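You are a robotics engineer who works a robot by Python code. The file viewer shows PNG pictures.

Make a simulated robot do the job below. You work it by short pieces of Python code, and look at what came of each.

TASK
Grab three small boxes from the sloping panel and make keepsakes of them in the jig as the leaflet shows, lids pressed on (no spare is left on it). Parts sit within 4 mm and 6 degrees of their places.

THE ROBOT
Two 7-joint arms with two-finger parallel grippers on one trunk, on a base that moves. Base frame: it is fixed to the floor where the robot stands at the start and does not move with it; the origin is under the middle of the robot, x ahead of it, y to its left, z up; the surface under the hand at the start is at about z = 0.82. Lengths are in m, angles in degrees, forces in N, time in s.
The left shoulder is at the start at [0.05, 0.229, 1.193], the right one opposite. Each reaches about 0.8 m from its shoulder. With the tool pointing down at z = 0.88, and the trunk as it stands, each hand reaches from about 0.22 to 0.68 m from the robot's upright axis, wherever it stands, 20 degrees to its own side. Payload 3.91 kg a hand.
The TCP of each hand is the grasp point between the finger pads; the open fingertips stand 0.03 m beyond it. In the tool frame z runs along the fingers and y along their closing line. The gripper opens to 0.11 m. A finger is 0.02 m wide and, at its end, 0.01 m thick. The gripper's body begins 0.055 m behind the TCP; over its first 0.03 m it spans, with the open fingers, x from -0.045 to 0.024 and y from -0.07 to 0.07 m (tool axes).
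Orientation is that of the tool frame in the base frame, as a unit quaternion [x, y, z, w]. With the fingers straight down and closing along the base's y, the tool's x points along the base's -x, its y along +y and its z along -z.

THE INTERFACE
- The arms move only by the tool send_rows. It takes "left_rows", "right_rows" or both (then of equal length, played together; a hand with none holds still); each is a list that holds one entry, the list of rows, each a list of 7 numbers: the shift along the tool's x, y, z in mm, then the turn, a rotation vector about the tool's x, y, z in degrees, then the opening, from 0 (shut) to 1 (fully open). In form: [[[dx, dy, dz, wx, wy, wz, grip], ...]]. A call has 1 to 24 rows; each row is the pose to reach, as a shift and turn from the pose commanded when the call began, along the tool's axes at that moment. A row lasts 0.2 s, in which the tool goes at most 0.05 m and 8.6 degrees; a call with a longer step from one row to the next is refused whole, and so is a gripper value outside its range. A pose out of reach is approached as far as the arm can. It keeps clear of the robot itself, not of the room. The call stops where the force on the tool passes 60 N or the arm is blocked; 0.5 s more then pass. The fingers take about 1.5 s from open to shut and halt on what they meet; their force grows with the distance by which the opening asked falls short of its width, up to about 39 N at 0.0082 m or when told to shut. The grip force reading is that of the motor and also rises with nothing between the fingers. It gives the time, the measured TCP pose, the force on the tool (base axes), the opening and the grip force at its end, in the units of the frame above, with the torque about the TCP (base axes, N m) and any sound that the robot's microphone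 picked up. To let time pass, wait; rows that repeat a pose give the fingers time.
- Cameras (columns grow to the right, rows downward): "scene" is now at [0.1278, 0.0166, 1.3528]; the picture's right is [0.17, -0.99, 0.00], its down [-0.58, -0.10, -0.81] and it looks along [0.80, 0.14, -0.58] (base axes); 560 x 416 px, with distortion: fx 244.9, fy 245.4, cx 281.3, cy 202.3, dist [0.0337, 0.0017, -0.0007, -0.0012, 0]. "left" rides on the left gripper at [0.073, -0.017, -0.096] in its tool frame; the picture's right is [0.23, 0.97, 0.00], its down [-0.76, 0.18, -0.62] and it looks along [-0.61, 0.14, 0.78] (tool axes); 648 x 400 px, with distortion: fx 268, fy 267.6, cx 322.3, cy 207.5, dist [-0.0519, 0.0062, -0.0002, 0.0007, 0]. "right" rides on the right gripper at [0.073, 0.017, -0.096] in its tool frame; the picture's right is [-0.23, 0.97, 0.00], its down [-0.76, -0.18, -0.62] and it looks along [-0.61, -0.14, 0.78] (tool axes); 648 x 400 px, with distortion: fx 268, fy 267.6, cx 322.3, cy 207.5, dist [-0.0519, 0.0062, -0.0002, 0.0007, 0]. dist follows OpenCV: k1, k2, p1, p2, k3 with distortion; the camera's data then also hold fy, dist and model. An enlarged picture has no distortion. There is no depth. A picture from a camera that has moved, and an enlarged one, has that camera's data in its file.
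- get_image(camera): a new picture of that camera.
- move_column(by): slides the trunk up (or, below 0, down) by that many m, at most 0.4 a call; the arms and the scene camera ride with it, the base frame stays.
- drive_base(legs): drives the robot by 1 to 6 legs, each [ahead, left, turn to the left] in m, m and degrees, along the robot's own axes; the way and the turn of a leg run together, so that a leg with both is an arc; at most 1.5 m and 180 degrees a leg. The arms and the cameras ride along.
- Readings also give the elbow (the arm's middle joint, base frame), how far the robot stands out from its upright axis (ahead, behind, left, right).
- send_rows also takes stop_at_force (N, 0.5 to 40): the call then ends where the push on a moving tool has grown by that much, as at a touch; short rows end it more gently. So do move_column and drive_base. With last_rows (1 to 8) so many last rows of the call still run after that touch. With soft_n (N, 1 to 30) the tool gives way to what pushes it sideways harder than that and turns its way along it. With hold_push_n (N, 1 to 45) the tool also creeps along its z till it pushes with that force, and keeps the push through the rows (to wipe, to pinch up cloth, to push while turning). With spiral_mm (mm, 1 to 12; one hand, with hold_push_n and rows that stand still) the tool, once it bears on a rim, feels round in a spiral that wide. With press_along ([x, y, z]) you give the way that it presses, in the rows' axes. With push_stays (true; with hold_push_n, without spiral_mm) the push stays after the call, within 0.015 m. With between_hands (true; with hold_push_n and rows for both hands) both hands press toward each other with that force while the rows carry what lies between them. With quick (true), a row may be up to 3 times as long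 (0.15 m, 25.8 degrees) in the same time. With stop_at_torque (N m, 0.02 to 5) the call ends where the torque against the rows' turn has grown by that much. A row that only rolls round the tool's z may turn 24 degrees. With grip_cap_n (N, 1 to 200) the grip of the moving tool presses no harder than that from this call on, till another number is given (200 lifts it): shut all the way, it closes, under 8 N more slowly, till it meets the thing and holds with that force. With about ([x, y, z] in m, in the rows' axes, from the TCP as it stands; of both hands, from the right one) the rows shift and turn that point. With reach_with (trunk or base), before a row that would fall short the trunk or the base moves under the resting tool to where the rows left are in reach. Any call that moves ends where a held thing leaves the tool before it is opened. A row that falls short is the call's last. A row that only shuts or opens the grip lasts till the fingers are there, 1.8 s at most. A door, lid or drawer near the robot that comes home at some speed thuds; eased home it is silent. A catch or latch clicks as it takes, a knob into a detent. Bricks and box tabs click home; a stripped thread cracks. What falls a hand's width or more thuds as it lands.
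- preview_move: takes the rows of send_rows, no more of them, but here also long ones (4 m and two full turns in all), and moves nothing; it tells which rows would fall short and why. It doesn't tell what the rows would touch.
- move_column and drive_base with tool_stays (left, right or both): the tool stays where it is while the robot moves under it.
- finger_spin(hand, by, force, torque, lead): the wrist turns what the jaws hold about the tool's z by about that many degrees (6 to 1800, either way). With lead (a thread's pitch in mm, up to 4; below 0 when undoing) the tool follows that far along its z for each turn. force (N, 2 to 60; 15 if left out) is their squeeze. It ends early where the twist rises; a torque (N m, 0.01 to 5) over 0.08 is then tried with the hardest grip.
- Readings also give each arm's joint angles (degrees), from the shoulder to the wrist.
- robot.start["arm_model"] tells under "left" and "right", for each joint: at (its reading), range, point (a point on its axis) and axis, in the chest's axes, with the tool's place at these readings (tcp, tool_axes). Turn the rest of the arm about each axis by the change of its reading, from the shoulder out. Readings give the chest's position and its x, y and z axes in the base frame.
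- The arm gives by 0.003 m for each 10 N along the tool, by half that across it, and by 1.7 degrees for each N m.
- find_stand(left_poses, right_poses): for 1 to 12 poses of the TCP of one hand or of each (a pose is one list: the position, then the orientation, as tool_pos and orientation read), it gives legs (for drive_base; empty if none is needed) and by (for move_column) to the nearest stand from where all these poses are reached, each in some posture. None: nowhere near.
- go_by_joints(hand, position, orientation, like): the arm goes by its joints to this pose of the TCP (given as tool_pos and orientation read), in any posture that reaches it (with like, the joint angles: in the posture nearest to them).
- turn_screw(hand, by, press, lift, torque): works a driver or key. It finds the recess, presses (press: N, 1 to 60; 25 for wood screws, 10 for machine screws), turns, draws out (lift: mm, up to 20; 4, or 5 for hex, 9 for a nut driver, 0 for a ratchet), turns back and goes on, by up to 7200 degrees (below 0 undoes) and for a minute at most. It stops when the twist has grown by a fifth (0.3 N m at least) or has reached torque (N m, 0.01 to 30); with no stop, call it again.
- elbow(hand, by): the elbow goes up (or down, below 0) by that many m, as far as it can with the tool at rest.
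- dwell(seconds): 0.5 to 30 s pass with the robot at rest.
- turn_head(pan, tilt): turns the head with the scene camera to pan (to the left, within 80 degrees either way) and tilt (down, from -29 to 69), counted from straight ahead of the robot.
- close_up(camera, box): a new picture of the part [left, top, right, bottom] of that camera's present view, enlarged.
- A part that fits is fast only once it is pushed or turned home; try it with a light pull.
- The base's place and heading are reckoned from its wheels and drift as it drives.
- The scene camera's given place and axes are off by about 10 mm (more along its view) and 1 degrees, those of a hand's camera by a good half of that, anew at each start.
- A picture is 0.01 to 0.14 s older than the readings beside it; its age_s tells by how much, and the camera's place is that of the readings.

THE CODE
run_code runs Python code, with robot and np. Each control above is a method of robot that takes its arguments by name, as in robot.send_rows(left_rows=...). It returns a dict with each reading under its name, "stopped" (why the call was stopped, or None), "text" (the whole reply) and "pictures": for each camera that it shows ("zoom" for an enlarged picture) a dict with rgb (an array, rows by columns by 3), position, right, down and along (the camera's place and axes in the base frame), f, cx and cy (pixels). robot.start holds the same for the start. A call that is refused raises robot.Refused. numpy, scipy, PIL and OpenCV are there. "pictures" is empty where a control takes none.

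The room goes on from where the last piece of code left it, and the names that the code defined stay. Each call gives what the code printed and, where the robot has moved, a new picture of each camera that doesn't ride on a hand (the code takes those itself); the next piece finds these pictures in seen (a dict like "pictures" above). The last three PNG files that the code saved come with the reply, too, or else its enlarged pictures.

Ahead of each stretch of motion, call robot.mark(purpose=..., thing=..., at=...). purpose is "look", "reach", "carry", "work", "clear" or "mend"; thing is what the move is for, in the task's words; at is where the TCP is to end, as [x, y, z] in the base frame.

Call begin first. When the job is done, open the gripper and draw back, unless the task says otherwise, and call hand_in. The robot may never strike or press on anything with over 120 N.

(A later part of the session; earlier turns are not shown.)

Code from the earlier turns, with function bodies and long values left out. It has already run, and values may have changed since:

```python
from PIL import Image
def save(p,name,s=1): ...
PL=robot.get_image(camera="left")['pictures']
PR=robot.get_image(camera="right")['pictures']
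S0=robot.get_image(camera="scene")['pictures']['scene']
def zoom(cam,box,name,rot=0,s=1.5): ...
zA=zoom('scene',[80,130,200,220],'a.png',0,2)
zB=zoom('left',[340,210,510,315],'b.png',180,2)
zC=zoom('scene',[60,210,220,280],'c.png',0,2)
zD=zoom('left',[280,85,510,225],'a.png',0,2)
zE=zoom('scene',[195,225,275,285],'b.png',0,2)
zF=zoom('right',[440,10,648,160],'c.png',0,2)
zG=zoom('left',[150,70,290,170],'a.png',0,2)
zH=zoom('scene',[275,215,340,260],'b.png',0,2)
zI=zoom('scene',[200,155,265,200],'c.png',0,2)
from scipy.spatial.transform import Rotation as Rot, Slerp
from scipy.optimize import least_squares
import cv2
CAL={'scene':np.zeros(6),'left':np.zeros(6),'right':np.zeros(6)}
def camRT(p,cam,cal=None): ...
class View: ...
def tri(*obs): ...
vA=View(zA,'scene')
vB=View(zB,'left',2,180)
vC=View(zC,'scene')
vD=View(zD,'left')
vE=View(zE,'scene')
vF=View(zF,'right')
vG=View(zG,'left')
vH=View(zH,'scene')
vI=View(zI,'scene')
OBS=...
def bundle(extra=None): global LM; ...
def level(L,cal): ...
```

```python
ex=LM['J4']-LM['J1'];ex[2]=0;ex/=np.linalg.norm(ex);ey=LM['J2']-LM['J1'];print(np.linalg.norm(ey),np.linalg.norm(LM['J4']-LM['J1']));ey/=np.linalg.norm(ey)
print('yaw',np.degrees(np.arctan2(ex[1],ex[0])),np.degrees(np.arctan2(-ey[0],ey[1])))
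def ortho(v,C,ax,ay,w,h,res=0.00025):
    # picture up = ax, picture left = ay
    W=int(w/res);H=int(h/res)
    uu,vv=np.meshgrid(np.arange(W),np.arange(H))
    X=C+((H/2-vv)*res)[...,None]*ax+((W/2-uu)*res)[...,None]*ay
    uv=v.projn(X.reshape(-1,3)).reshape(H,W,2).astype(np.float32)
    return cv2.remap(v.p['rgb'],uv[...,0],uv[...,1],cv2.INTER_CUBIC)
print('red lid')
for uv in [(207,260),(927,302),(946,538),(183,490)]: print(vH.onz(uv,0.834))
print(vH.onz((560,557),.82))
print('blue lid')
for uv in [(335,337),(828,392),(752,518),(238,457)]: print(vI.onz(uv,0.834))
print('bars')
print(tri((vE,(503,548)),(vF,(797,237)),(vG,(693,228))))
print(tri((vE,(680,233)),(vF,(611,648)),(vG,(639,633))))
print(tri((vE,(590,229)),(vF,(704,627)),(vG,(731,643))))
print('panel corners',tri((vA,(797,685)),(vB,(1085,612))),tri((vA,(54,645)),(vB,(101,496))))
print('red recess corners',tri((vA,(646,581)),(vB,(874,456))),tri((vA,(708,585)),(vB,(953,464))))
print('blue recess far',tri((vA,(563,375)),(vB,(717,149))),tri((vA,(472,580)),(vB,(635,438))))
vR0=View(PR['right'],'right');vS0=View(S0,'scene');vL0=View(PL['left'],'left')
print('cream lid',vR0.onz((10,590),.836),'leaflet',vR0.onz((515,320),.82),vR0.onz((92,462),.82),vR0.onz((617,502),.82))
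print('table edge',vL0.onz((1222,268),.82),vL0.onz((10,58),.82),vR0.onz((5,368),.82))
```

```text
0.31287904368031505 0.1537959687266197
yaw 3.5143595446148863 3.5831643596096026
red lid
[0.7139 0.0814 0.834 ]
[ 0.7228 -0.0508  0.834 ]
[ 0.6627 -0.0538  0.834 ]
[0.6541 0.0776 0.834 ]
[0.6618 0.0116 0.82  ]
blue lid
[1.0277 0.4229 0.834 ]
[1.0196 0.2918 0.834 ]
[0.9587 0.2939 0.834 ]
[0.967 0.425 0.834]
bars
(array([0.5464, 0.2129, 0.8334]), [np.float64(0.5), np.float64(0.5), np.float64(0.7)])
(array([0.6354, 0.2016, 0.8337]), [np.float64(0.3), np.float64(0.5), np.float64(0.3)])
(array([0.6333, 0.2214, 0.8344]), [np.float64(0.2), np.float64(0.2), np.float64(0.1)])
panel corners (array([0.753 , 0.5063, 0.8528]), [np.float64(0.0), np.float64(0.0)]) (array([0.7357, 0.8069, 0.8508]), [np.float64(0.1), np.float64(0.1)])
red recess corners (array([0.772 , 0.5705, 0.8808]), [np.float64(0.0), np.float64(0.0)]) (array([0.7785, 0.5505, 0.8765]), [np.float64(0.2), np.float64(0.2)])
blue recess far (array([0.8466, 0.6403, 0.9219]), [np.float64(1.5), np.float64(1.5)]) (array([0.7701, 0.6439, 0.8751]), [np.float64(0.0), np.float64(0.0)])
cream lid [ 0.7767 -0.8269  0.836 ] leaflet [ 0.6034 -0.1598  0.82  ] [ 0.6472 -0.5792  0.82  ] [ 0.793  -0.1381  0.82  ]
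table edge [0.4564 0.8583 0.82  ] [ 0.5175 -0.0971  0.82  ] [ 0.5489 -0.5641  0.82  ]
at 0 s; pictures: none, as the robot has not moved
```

```python
import json
AM=robot.start['arm_model']
print(AM)
def Rdown(yaw,pitch=0):
    # yaw about base z; pitch>0: fingers point forward
    return Rot.from_euler('z',yaw,degrees=True)*Rot.from_euler('y',-pitch,degrees=True)*Rot.from_quat([0,1,0,0])
def pose(p,R): return [float(x) for x in list(p)+list(R.as_quat())]
for h in('left','right'):
  for yw in (88,-92):
    print(h,yw,robot.find_stand(**{h+'_poses':[pose([.993,.358,.855],Rdown(yw))]})['text'])
```

```text
{'left': {'at': [-38.34, 130.51, 41.74, 89.73, 120.7, -86.35, 25.5], 'range': [[-66.0, 170.0], [-23.0, 147.0], [-147.0, 147.0], [2.0, 144.0], [-164.0, 164.0], [-115.0, 115.0], [-172.0, 172.0]], 'point': [[0.05, 0.1646, 0.0], [0.05, 0.229, 0.0], [0.0875, 0.2997, 0.0474], [0.1929, 0.456, 0.1566], [0.2874, 0.4301, 0.1607], [0.4712, 0.3426, 0.1478], [0.4712, 0.3426, 0.0928]], 'axis': [[0.0, -1.0, 0.0], [0.7843, 0.0, -0.6203], [-0.403, -0.7603, -0.5095], [0.1703, 0.4847, -0.858], [-0.9011, 0.4288, 0.0634], [-0.4297, -0.903, -0.0004], [-0.0004, -0.0002, 1.0]], 'slides': [False, False, False, False, False, False, False], 'tcp': [0.4713, 0.3427, -0.0422], 'tool_axes': [[-1.0, -0.0009, -0.0004], [-0.0009, 1.0, 0.0002], [0.0004, 0.0002, -1.0]]}, 'right': {'at': [82.49, 14.24, -69.98, 74.37, -102.29, 105.29, -122.81], 'range': [[-66.0, 170.0], [-23.0, 147.0], [-147.0, 147.0], [2.0, 144.0], [-164.0, 164.0], [-115.0, 115.0], [-172.0, 172.0]], 'point': [[0.05, -0.1646, 0.0], [0.05, -0.229, 0.0], [0.1394, -0.2519, -0.0118], [0.3534, -0.287, -0.0331], [0.4206, -0.2188, -0.0119], [0.5272, -0.0535, 0.0419], [0.5272, -0.0535, -0.0131]], 'axis': [[0.0, -1.0, 0.0], [-0.1307, 0.0, -0.9914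], [0.961, -0.2459, -0.1267], [0.0393, -0.3318, 0.9425], [0.5227, 0.8107, 0.2637], [-0.8405, 0.5418, 0.0], [0.0, 0.0, -1.0]], 'slides': [False, False, False, False, False, False, False], 'tcp': [0.5272, -0.0535, -0.1481], 'tool_axes': [[-1.0, -0.0001, 0.0], [-0.0001, 1.0, 0.0], [0.0, 0.0, -1.0]]}}
left 88 legs: [[0.3, 0.15, 0.0], [0.0, 0.0, -30.0]]
by: -0.1
left -92 legs: [[0.3, 0.15, 0.0], [0.0, 0.0, -30.0]]
by: -0.1
right 88 legs: [[0.3, 0.15, 0.0], [0.0, 0.0, 90.0]]
by: -0.1
right -92 legs: [[0.3, 0.15, 0.0], [0.0, 0.0, 90.0]]
by: -0.1
at 0 s; pictures: scene
```

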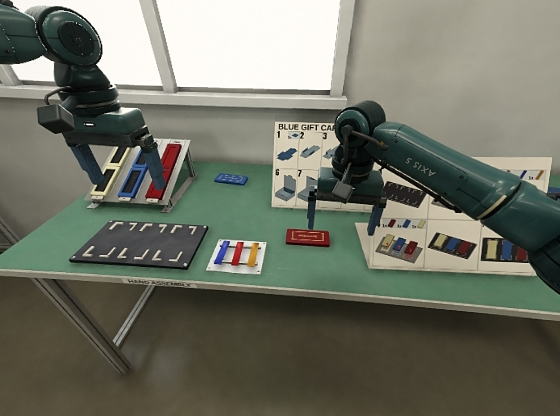

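```python
YAW=3.55
def fs(**k):
    r=robot.find_stand(**k);return r['text'].replace('\n',' ')
jigc=(LM['J2']+LM['J4'])/2;print(jigc)
LP=[pose(jigc+ey*d+[0,0,.035],Rdown(YAW)) for d in(-.094,.094)]+[pose([.81,y,.925],Rdown(YAW,30)) for y in(.56,.75)]
print(fs(left_poses=LP))
print(fs(left_poses=LP,right_poses=[pose([.59,.2,.86],Rdown(YAW))]+LP[:2]))
print(fs(left_poses=LP+[pose([.993,.358,.855],Rdown(88))]))
print(fs(left_poses=LP,right_poses=[pose([.993,.358,.855],Rdown(88))]))
print(fs(right_poses=[pose([.78,-.83,.86],Rdown(88))]))
def FK(h,q):
    m=AM[h];R=np.eye(3);t=np.zeros(3);pts=[]
    for i in range(7):
        a=np.array(m['axis'][i]);p=np.array(m['point'][i]);pts.append(R@p+t)
        Ri=Rot.from_rotvec(a/np.linalg.norm(a)*np.radians(q[i]-m['at'][i])).as_matrix()
        t=t+R@(p-Ri@p);R=R@Ri
    return R@np.array(m['tcp'])+t,R@np.array(m['tool_axes']).T,pts
for q4 in(2,10,20,30):
    p,R,pts=FK('left',[0,0,0,q4,0,0,0]);print(q4,p,np.linalg.norm(pts[5]-pts[1]))
print(R)
# slope of the panel: its right edge lies in a vertical plane along ex
P0=np.array([0.753,0.5063,0.8528]);P1=vA.onplane((1009,90),P0,ey);print(P1,np.degrees(np.arctan2(P1[2]-P0[2],(P1-P0)@ex)),np.linalg.norm(P1-P0))
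```

```text
[0.5976 0.4973 0.8325]
legs: [[0.3, 0.225, 0.0]] by: 0.0
legs: [[0.3, 0.45, 0.0]] by: 0.0
legs: [[0.225, 0.225, 0.0], [0.0, 0.0, -60.0]] by: 0.0
legs: None by: None
legs: [[0.375, -0.3, 0.0]] by: 0.0
2 [ 0.0671  0.229  -0.8003] 0.6105385334303342
10 [ 0.1354  0.229  -0.796 ] 0.6110999304597043
20 [ 0.2188  0.229  -0.7772] 0.6076171393848991
30 [ 0.2977  0.229  -0.7443] 0.5995112738460275
[[-0.8661  0.      0.4999]
 [ 0.0001  1.      0.    ]
 [-0.4999  0.     -0.8661]]
[1.0282 0.5235 0.9782] 24.44619876272451 0.30294045757264504
at 0 s; pictures: scene
```

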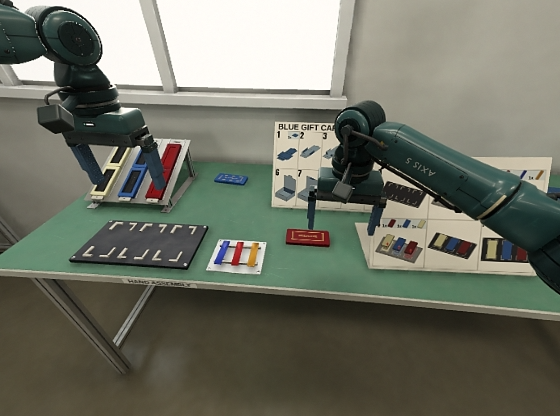

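```python
ST=dict(robot.start)
def upd(r):
    for k,v in r.items():
        if k not in('pictures',): ST[k]=v
    return r
def cur(h): return np.array(ST[h+'_tool_pos'],float),Rot.from_quat(ST[h+'_orientation'])
GR={'left':1.0,'right':1.0}
def rep(r,h):
    p,R=cur(h);M=R.as_matrix()
    print('t',r.get('time_s'),'stopped:',r['stopped'],'|',h,p,'yaw %.2f'%np.degrees(np.arctan2(-M[0,1],M[1,1])),'z',M[:,2].round(4),'F',r[h+'_force'],'T',r[h+'_torque'],'w',r[h+'_grip_width'],'gf',r[h+'_grasp_force'],'q',r[h+'_joint angles'],'elbow',r[h+'_elbow'])
    ex_=[l for l in r['text'].split('\n') if not any(l.startswith(s) for s in('time_s','left_','right_','trunk','robot x','stands','chest','head pan'))]
    if ex_: print('   ',ex_)
def traj(p0,R0,g0,wps,v=.2,w=36,blend=.03,nmin=2,ease=.3):
    # wps: (pos,R or None,grip or None); rounded corners, eased start and end
    P=[np.array(p0,float)];Rs=[R0];G=[g0]
    for p,R,g in wps: P.append(np.array(p,float));Rs.append(R if R is not None else Rs[-1]);G.append(g if g is not None else G[-1])
    vs=v if hasattr(v,'__len__') else [v]*len(wps)
    D=[max(np.linalg.norm(P[i+1]-P[i])/vs[i],np.degrees((Rs[i].inv()*Rs[i+1]).magnitude())/w,abs(G[i+1]-G[i])*1.5,.02) for i in range(len(wps))]
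    T=np.concatenate([[0],np.cumsum(D)])
    Y=np.array([np.concatenate([P[i],(R0.inv()*Rs[i]).as_rotvec(degrees=True),[G[i]]]) for i in range(len(P))])
    tot=T[-1]+2*ease;n=max(nmin,int(np.ceil(tot/.2)))
    out=[]
    for k in range(1,n+1):
        t=-ease+tot*k/n;ts=t+np.linspace(-ease,ease,21);wt=np.hanning(23)[1:-1];wt/=wt.sum()
        y=np.array([wt@np.interp(ts,T,Y[:,j]) for j in range(7)])
        out.append([float(x) for x in list(R0.inv().apply(y[:3]-P[0])*1000)+list(y[3:6])+[min(1,max(0,y[6]))]])
    return out
def rows_for(h,wps,**k):
    p,R=cur(h);return traj(p,R,GR[h],wps,**k)
def prev(h,wps,**k):
    rows=rows_for(h,wps,**k);n=len(rows)
    if n>24: rows=[rows[i] for i in np.linspace(0,n-1,24).round().astype(int)]
    print(n,'rows:',robot.preview_move(**{h+'_rows':[rows]})['text'])
def rebase(rows,b):
    Rb=Rot.from_rotvec(b[3:6],degrees=True)
    return [[float(x) for x in list(Rb.inv().apply(np.array(r[:3])-b[:3]))+list((Rb.inv()*Rot.from_rotvec(r[3:6],degrees=True)).as_rotvec(degrees=True))+[r[6]]] for r in rows]
def play(d,**opt):
    n=max(len(x) for x in d.values());d={h:x+[x[-1]]*(n-len(x)) for h,x in d.items()}
    while True:
        r=upd(robot.send_rows(**{h+'_rows':[x[:24]] for h,x in d.items()},**opt))
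        for h,x in d.items(): GR[h]=x[:24][-1][6]
        if r['stopped'] or n<=24: break
        d={h:rebase(x[24:],x[23]) for h,x in d.items()};n-=24
    for h in d: rep(r,h)
    return r
def go(h,wps,opt={},**k): return play({h:rows_for(h,wps,**k)},**opt)
def mark(pu,th,at): robot.mark(purpose=pu,thing=th,at=[round(float(x),4) for x in at])
a=np.array([0.6034,-0.1598,.82]);b=np.array([0.6472,-0.5792,.82]);n=(b-a)/np.linalg.norm(b-a)
print('leaflet top',vS0.onplane((1104,315),b,n))
c=vS0.onz((543,414),.82);print('2nd leaflet',c,vS0.onplane((549,244),c,ey),vL0.onz((395,450),.82),vL0.onz((412,535),.82))
prev('right',[([.46,-.38,1.14],Rdown(-85),.8)])
```

```text
leaflet top [ 0.8002 -0.5632  1.0832]
2nd leaflet [0.8384 0.1567 0.82  ] [0.9759 0.1653 1.0867] [0.8364 0.1532 0.82  ] [0.9816 0.1646 0.82  ]
15 rows: every row is in reach
at 0 s; pictures: scene
```

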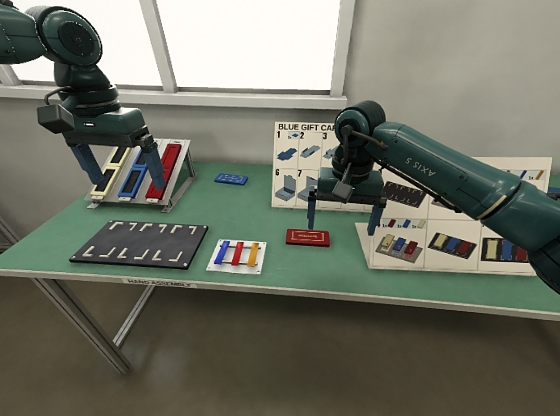

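```python
mark('reach','cream lid',[.46,-.40,1.06])
r=go('right',[([.46,-.40,1.06],Rdown(-85),.78)])
r=upd(robot.turn_head(pan=-32,tilt=42))
zJ=zoom('scene',[150,70,360,230],'a.png',0,2)
S1=robot.get_image(camera='scene')['pictures']['scene']
save(robot.get_image(camera='right')['pictures']['right'],'r.png',2)
```

```text
t 3.3 stopped: None | right [ 0.459  -0.3991  1.0595] yaw -85.06 z [-0.0002  0.0057 -1.    ] F [0.1, 0.2, 0.0] T [0.0, 0.0, 0.01] w 0.0872 gf 0.0 q [82.9, 67.5, -70.7, 93.7, -91.8, 102.8, -69.3] elbow [0.1866, -0.5054, 1.1809]
    ["right joints allow a turn about the tool's z of: [240.0, -100.0]"]
at 5 s; pictures: scene, a.png, r.png
```

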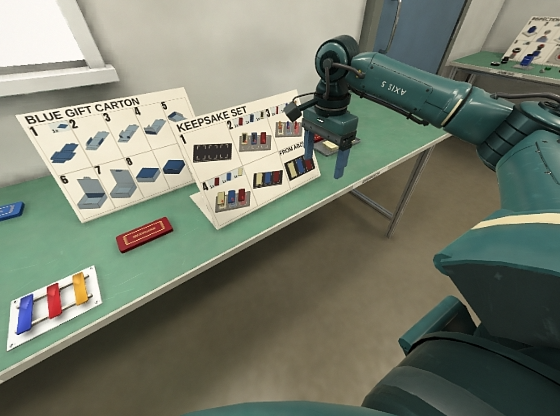

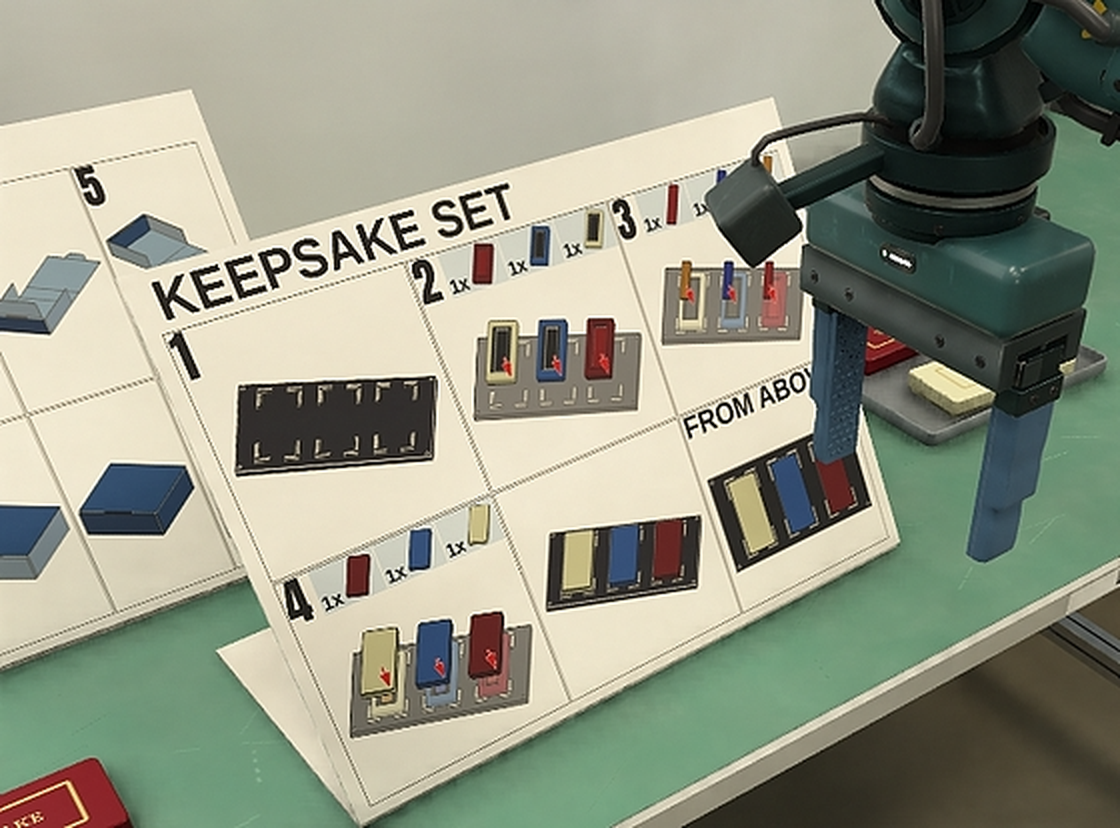

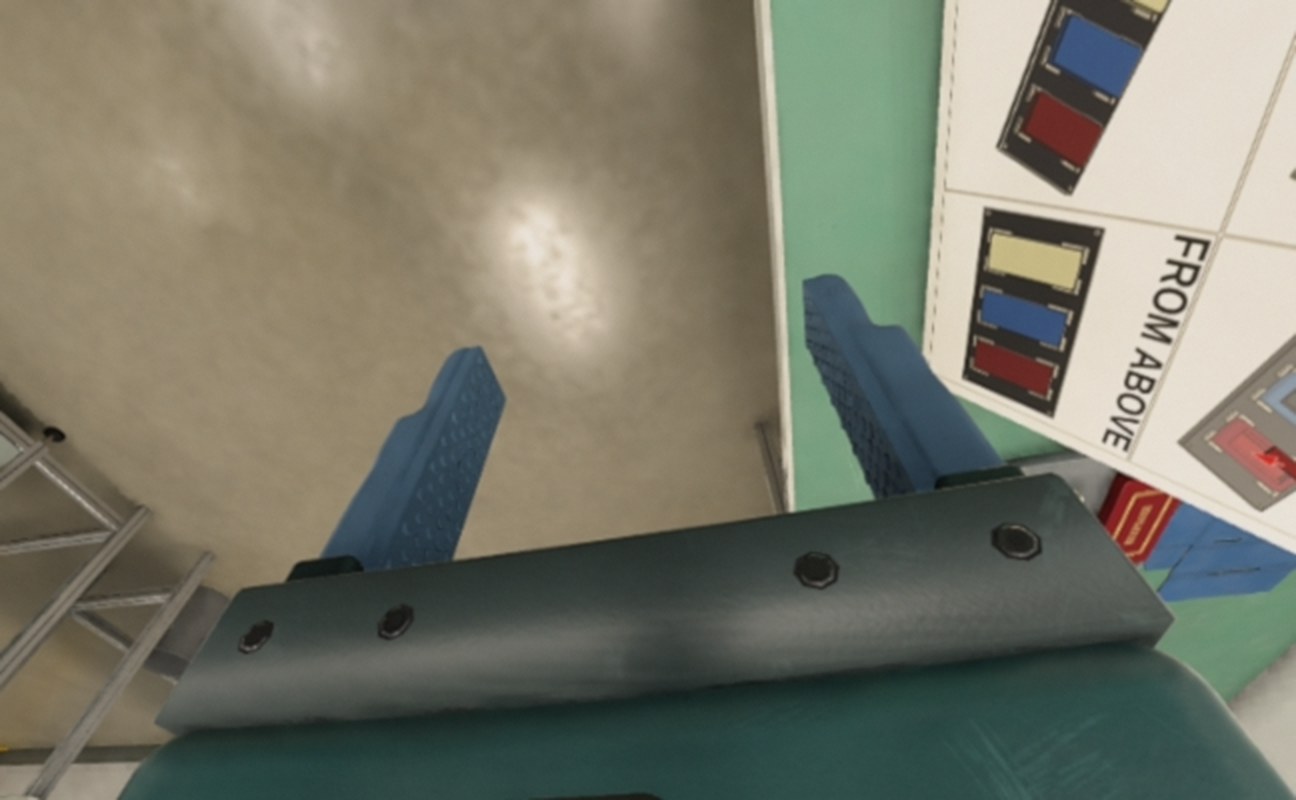

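```python
zK=zoom('scene',[300,120,370,165],'a.png',0,2)
zL=zoom('right',[500,210,648,320],'b.png',90,2)
zM=zoom('scene',[215,95,305,165],'c.png',0,2)
```

```text
at 5 s; pictures: a.png, b.png, c.png
```

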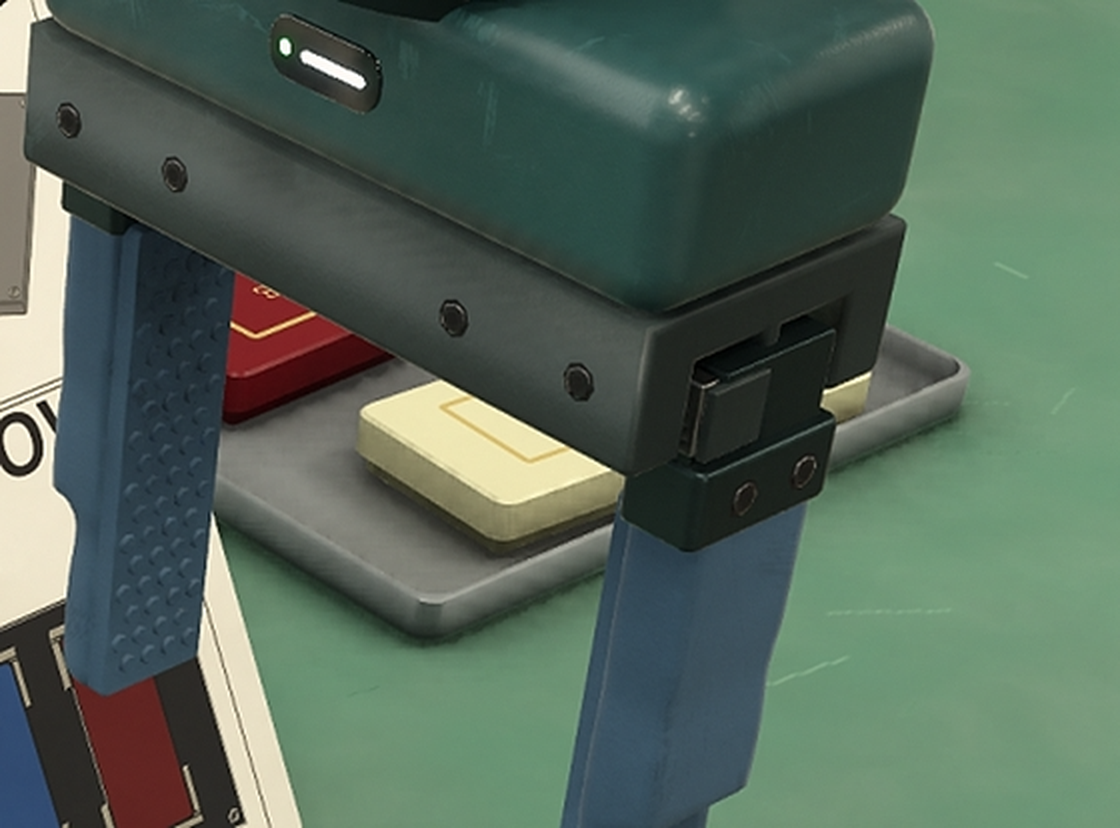

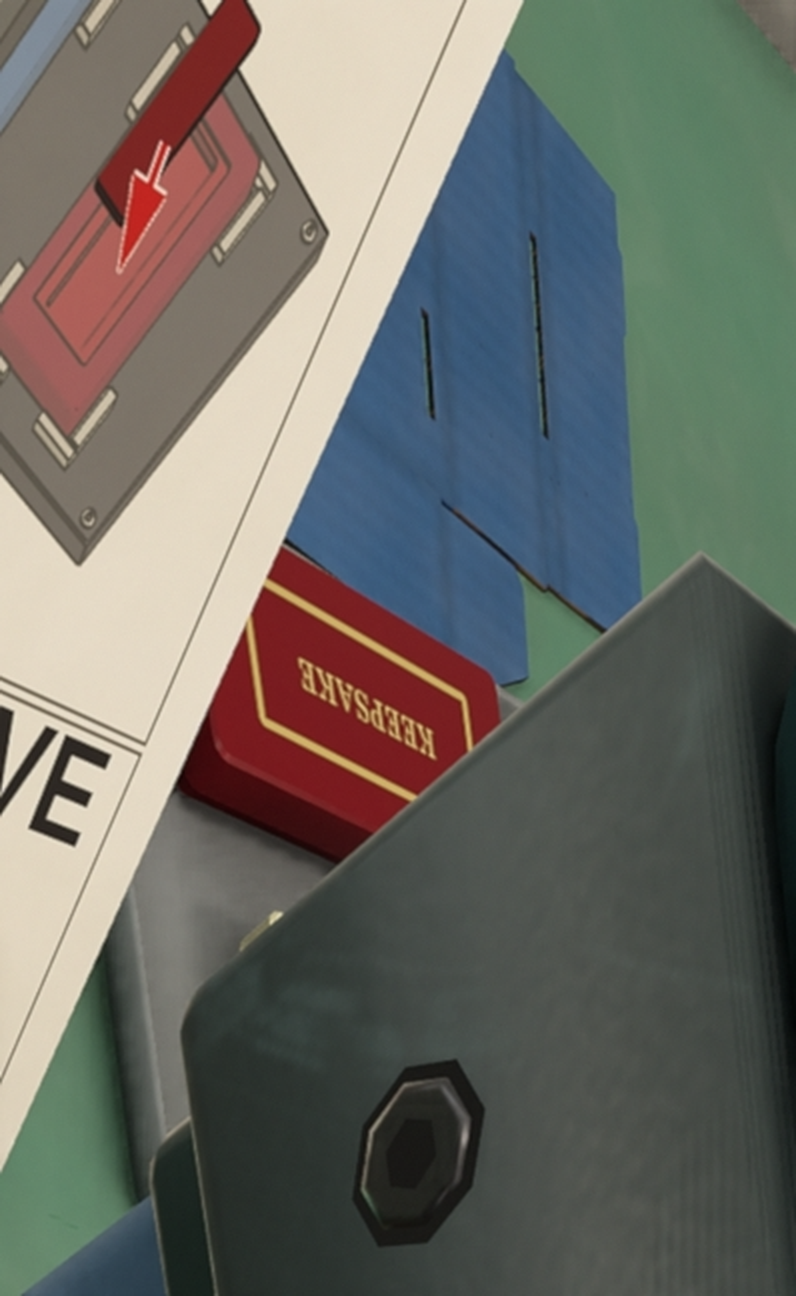

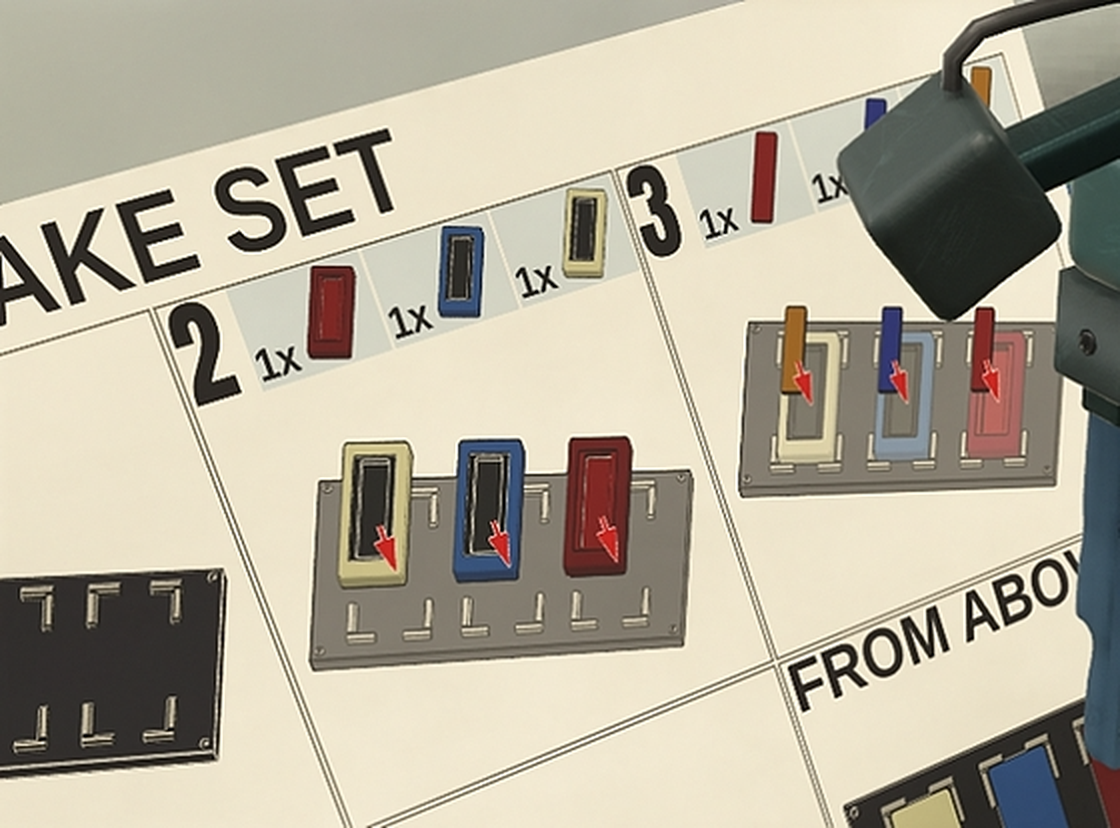

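```python
z1=zoom('scene',[330,90,470,200],'a.png',0,2)
z2=zoom('scene',[430,10,560,110],'b.png',0,2)
zN=zoom('scene',[0,130,220,300],'c.png',0,2)
```

```text
at 5 s; pictures: a.png, b.png, c.png
```

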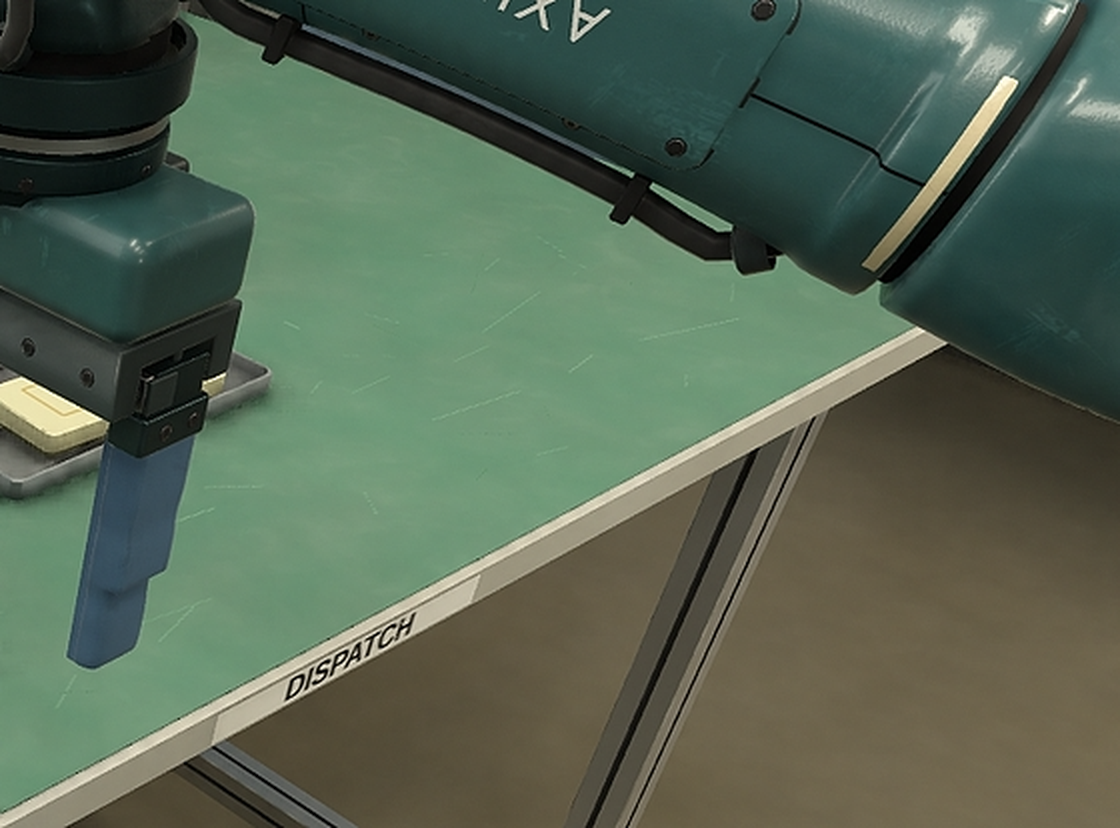

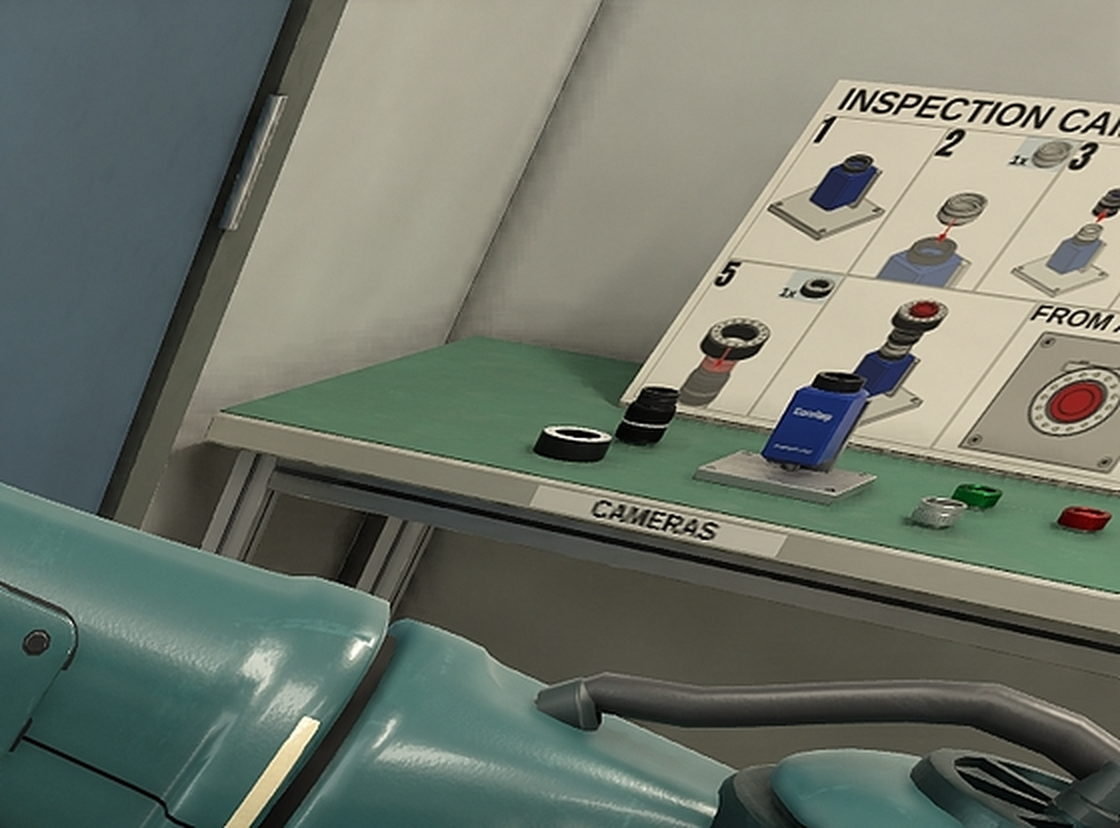

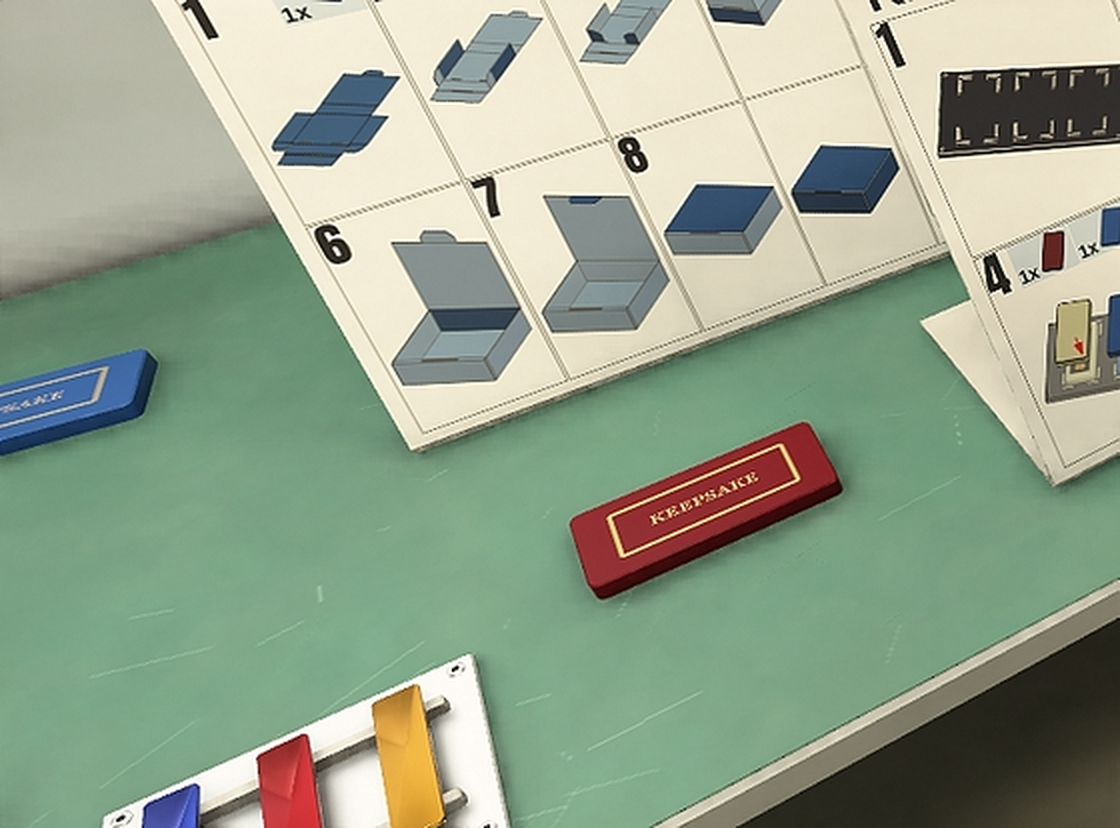

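```python
zO=zoom('scene',[0,255,120,360],'a.png',0,2)
mark('look','cream lid',cur('left')[0])
r=upd(robot.turn_head(pan=42,tilt=36))
S2=robot.get_image(camera='scene')['pictures']['scene'];save(S2,'s.png',2)
```

```text
at 7 s; pictures: scene, a.png, s.png
```

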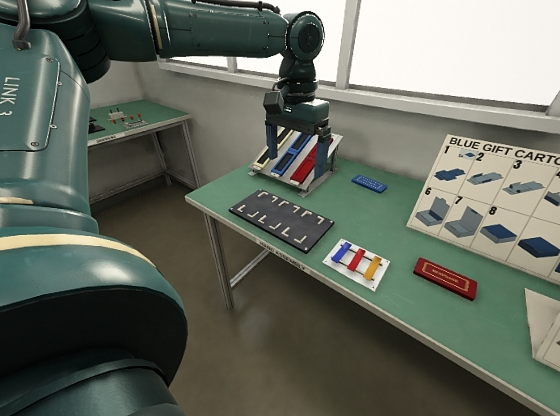

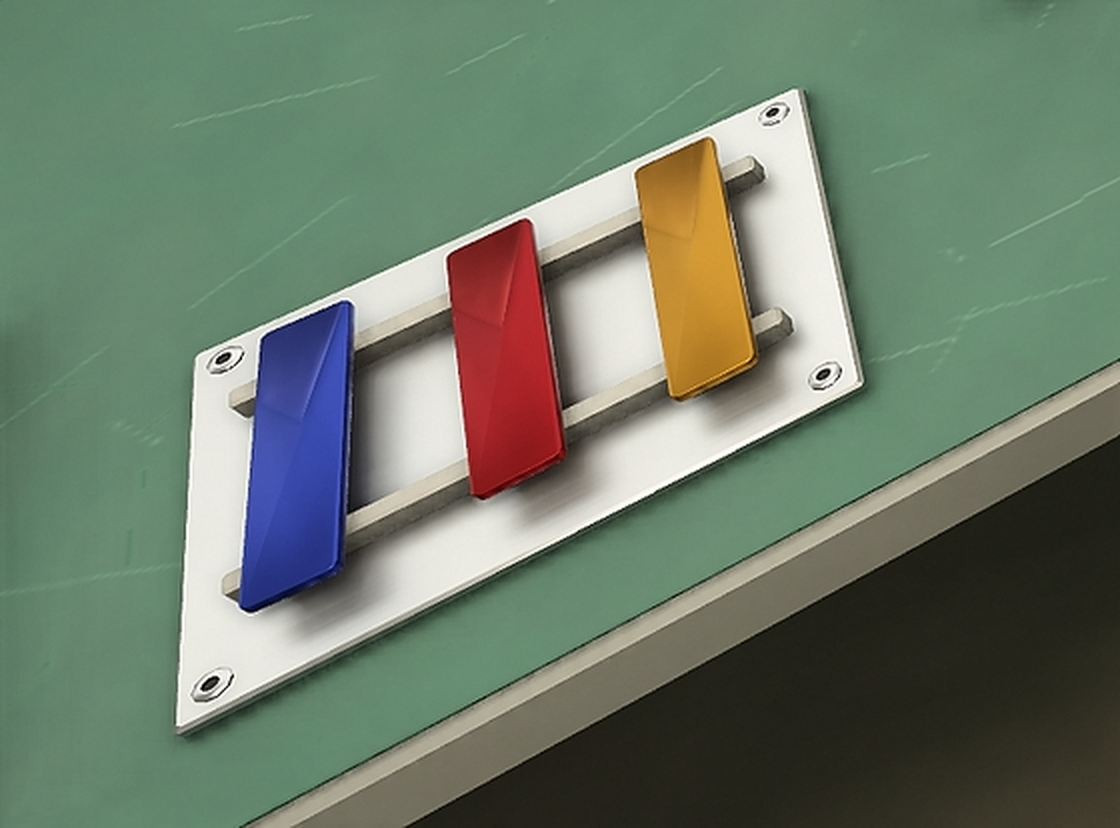

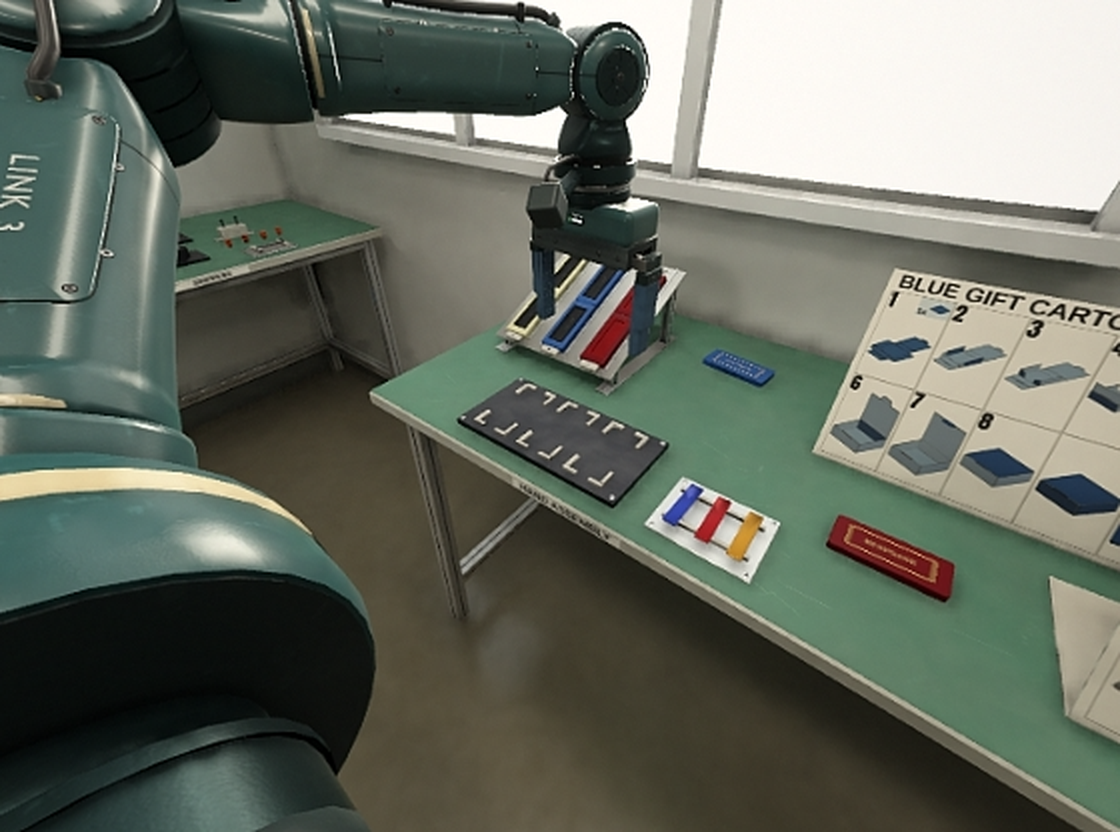

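```python
vO=View(zO,'scene');vS1=View(S1,'scene');vS2=View(S2,'scene')
for k,uv in dict(P1=(824,374),P2=(211,684),P3=(223,358),P4=(773,112)).items(): OBS[k].append((vO,uv))
def tabmap(v):
    C=np.array([.85,-.4,.82]);res=.002;W=1400;H=450
    uu,vv=np.meshgrid(np.arange(W),np.arange(H))
    X=C+((H/2-vv)*res)[...,None]*ex+((W/2-uu)*res)[...,None]*ey
    uv=v.projn(X.reshape(-1,3)).reshape(H,W,2).astype(np.float32)
    uv[(X-v.p['position'])@v.p['along']<.05]=-10
    return cv2.remap(v.p['rgb'],uv[...,0],uv[...,1],cv2.INTER_CUBIC)
Image.fromarray(np.vstack([tabmap(v) for v in(vS0,vS1)])).save('a.png')
z3=zoom('scene',[80,85,200,165],'b.png',0,2)
zP=zoom('scene',[220,115,400,300],'c.png',0,2)
```

```text
at 7 s; pictures: a.png, b.png, c.png
```

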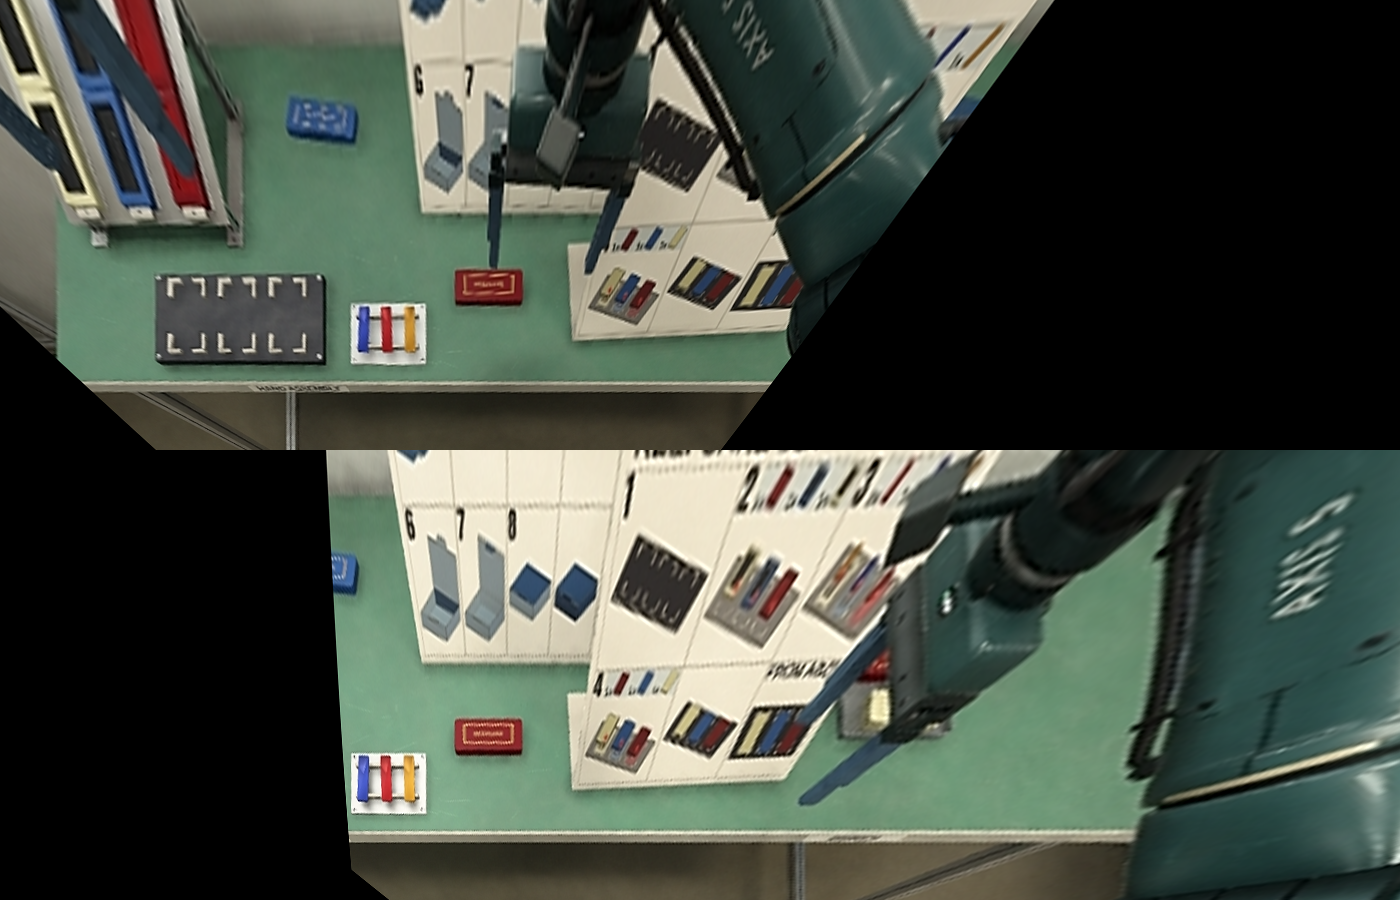

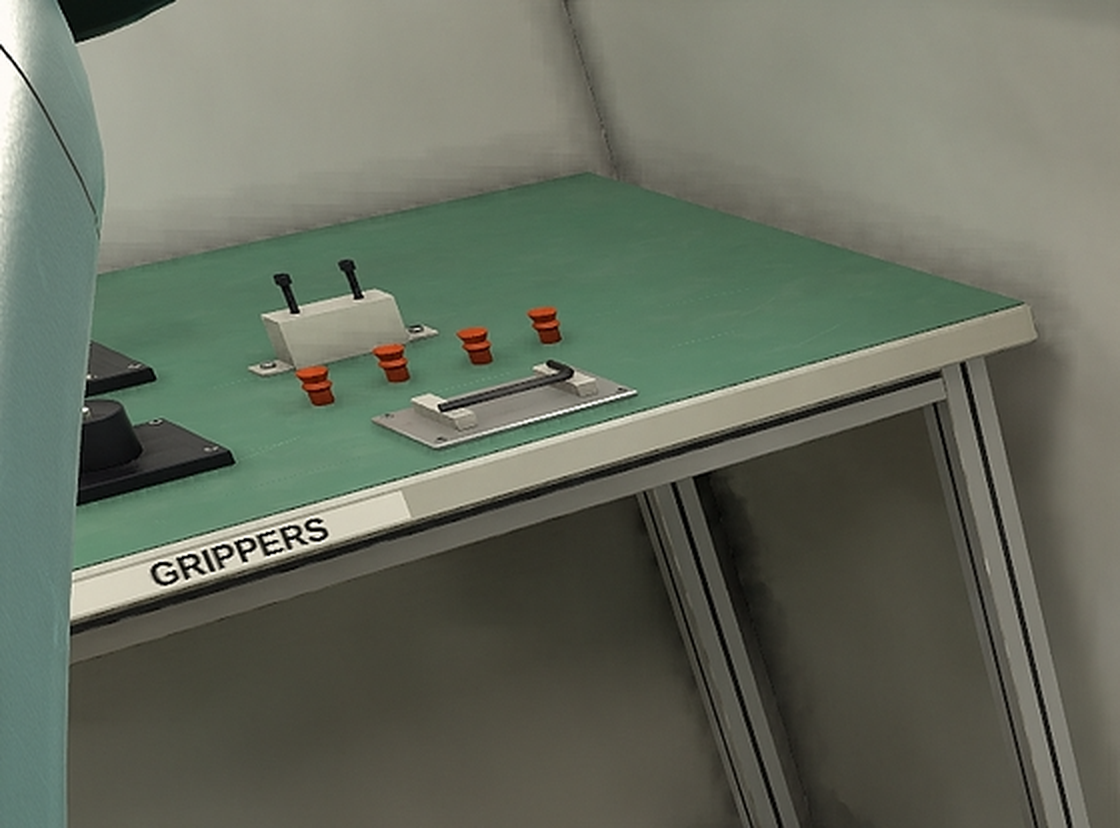

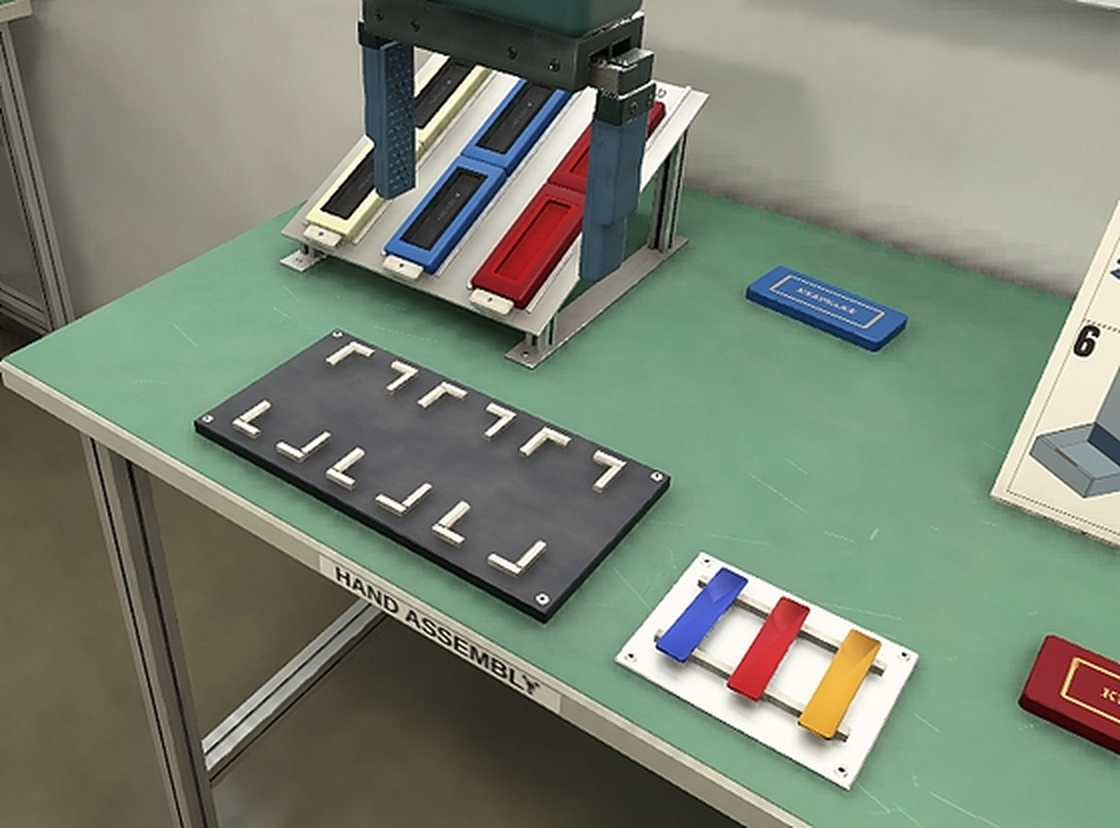

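```python
vP=View(zP,'scene')
OBS['J3']=[(vC,(344,241))]
for k,uv in dict(J1=(542,598),J2=(207,417),J3=(337,333),J4=(657,476),P1=(841,770),P2=(631,657),P3=(706,561),P4=(905,656),R1=(526,352)).items(): OBS[k].append((vP,uv))
def level(L,cal):
    return [(L['J1'][2]-L[k][2])/.0002 for k in('J2','J3','J4')]+list((L['J1']+L['J3']-L['J2']-L['J4'])[:2]/.0002)+[(L['P1'][2]-L[k][2])/.0002 for k in('P2','P3','P4')]+[(L['R1'][2]-L['R2'][2])/.0002]
bundle(level)
R1=robot.get_image(camera='right')['pictures']['right'];vR1=View(R1,'right')
for uv in[(208,555),(55,435),(143,512),(762,425)]: print(vR1.onz(uv,0))
z4=zoom('right',[0,180,160,400],'a.png',180,2)
z5=zoom('left',[500,170,648,400],'b.png',180,2)
z6=zoom('left',[0,180,130,400],'c.png',180,2)
```

```text
cost 10.982619864267361 103
scene [ 9.3422 -9.0179 -2.914 ] [-0.1267  0.6539  0.5164] sd [1.2004 2.1327 1.8626]
left [-0.8772 -0.147   4.9295] [-0.145   0.0069  0.2874] sd [2.1955 2.4518 3.4074]
right [-0.9505 -0.4745 -2.6492] [ 0.1197  0.0434 -0.2765] sd [1.6331 2.1799 3.6909]
J1 [0.5316 0.3348 0.8325] [3.6 2.6 4.4] [np.float64(0.3), np.float64(0.1), np.float64(0.4)]
J2 [0.5123 0.6474 0.8325] [3.9 4.6 4.4] [np.float64(0.4), np.float64(0.2), np.float64(0.6)]
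J4 [0.6849 0.344  0.8325] [4.6 3.  4.4] [np.float64(0.1), np.float64(0.1), np.float64(0.2), np.float64(0.2)]
P1 [0.5437 0.1352 0.8247] [3.5 1.8 4.4] [np.float64(0.1), np.float64(0.1), np.float64(0.1), np.float64(0.1), np.float64(0.3)]
P2 [0.5354 0.2689 0.8247] [3.5 2.3 4.4] [np.float64(0.3), np.float64(0.2), np.float64(0.2), np.float64(0.2), np.float64(0.7)]
P3 [0.639  0.2752 0.8247] [4.3 2.5 4.4] [np.float64(0.2), np.float64(0.2), np.float64(0.1), np.float64(0.2), np.float64(0.4)]
P4 [0.6471 0.1414 0.8248] [4.3 2.  4.4] [np.float64(0.2), np.float64(0.1), np.float64(0.1), np.float64(0.4)]
R1 [0.7589 0.521  0.8236] [5.8 4.3 5. ] [np.float64(1.0), np.float64(0.2), np.float64(1.1)]
R2 [0.7422 0.7901 0.8236] [6.1 6.5 5. ] [np.float64(0.1), np.float64(0.1)]
Sr [0.7551 0.5583 0.8651] [5.8 4.6 4.8] [np.float64(0.2), np.float64(0.2)]
J3 [0.6656 0.6566 0.8325] [4.9 4.8 4.4] [np.float64(0.1), np.float64(0.1)]
[-1.3273 -1.6517  0.    ]
[-1.4422 -1.0579  0.    ]
[-1.409  -1.4086  0.    ]
[ 0.6599 -1.304   0.    ]
at 7 s; pictures: a.png, b.png, c.png
```

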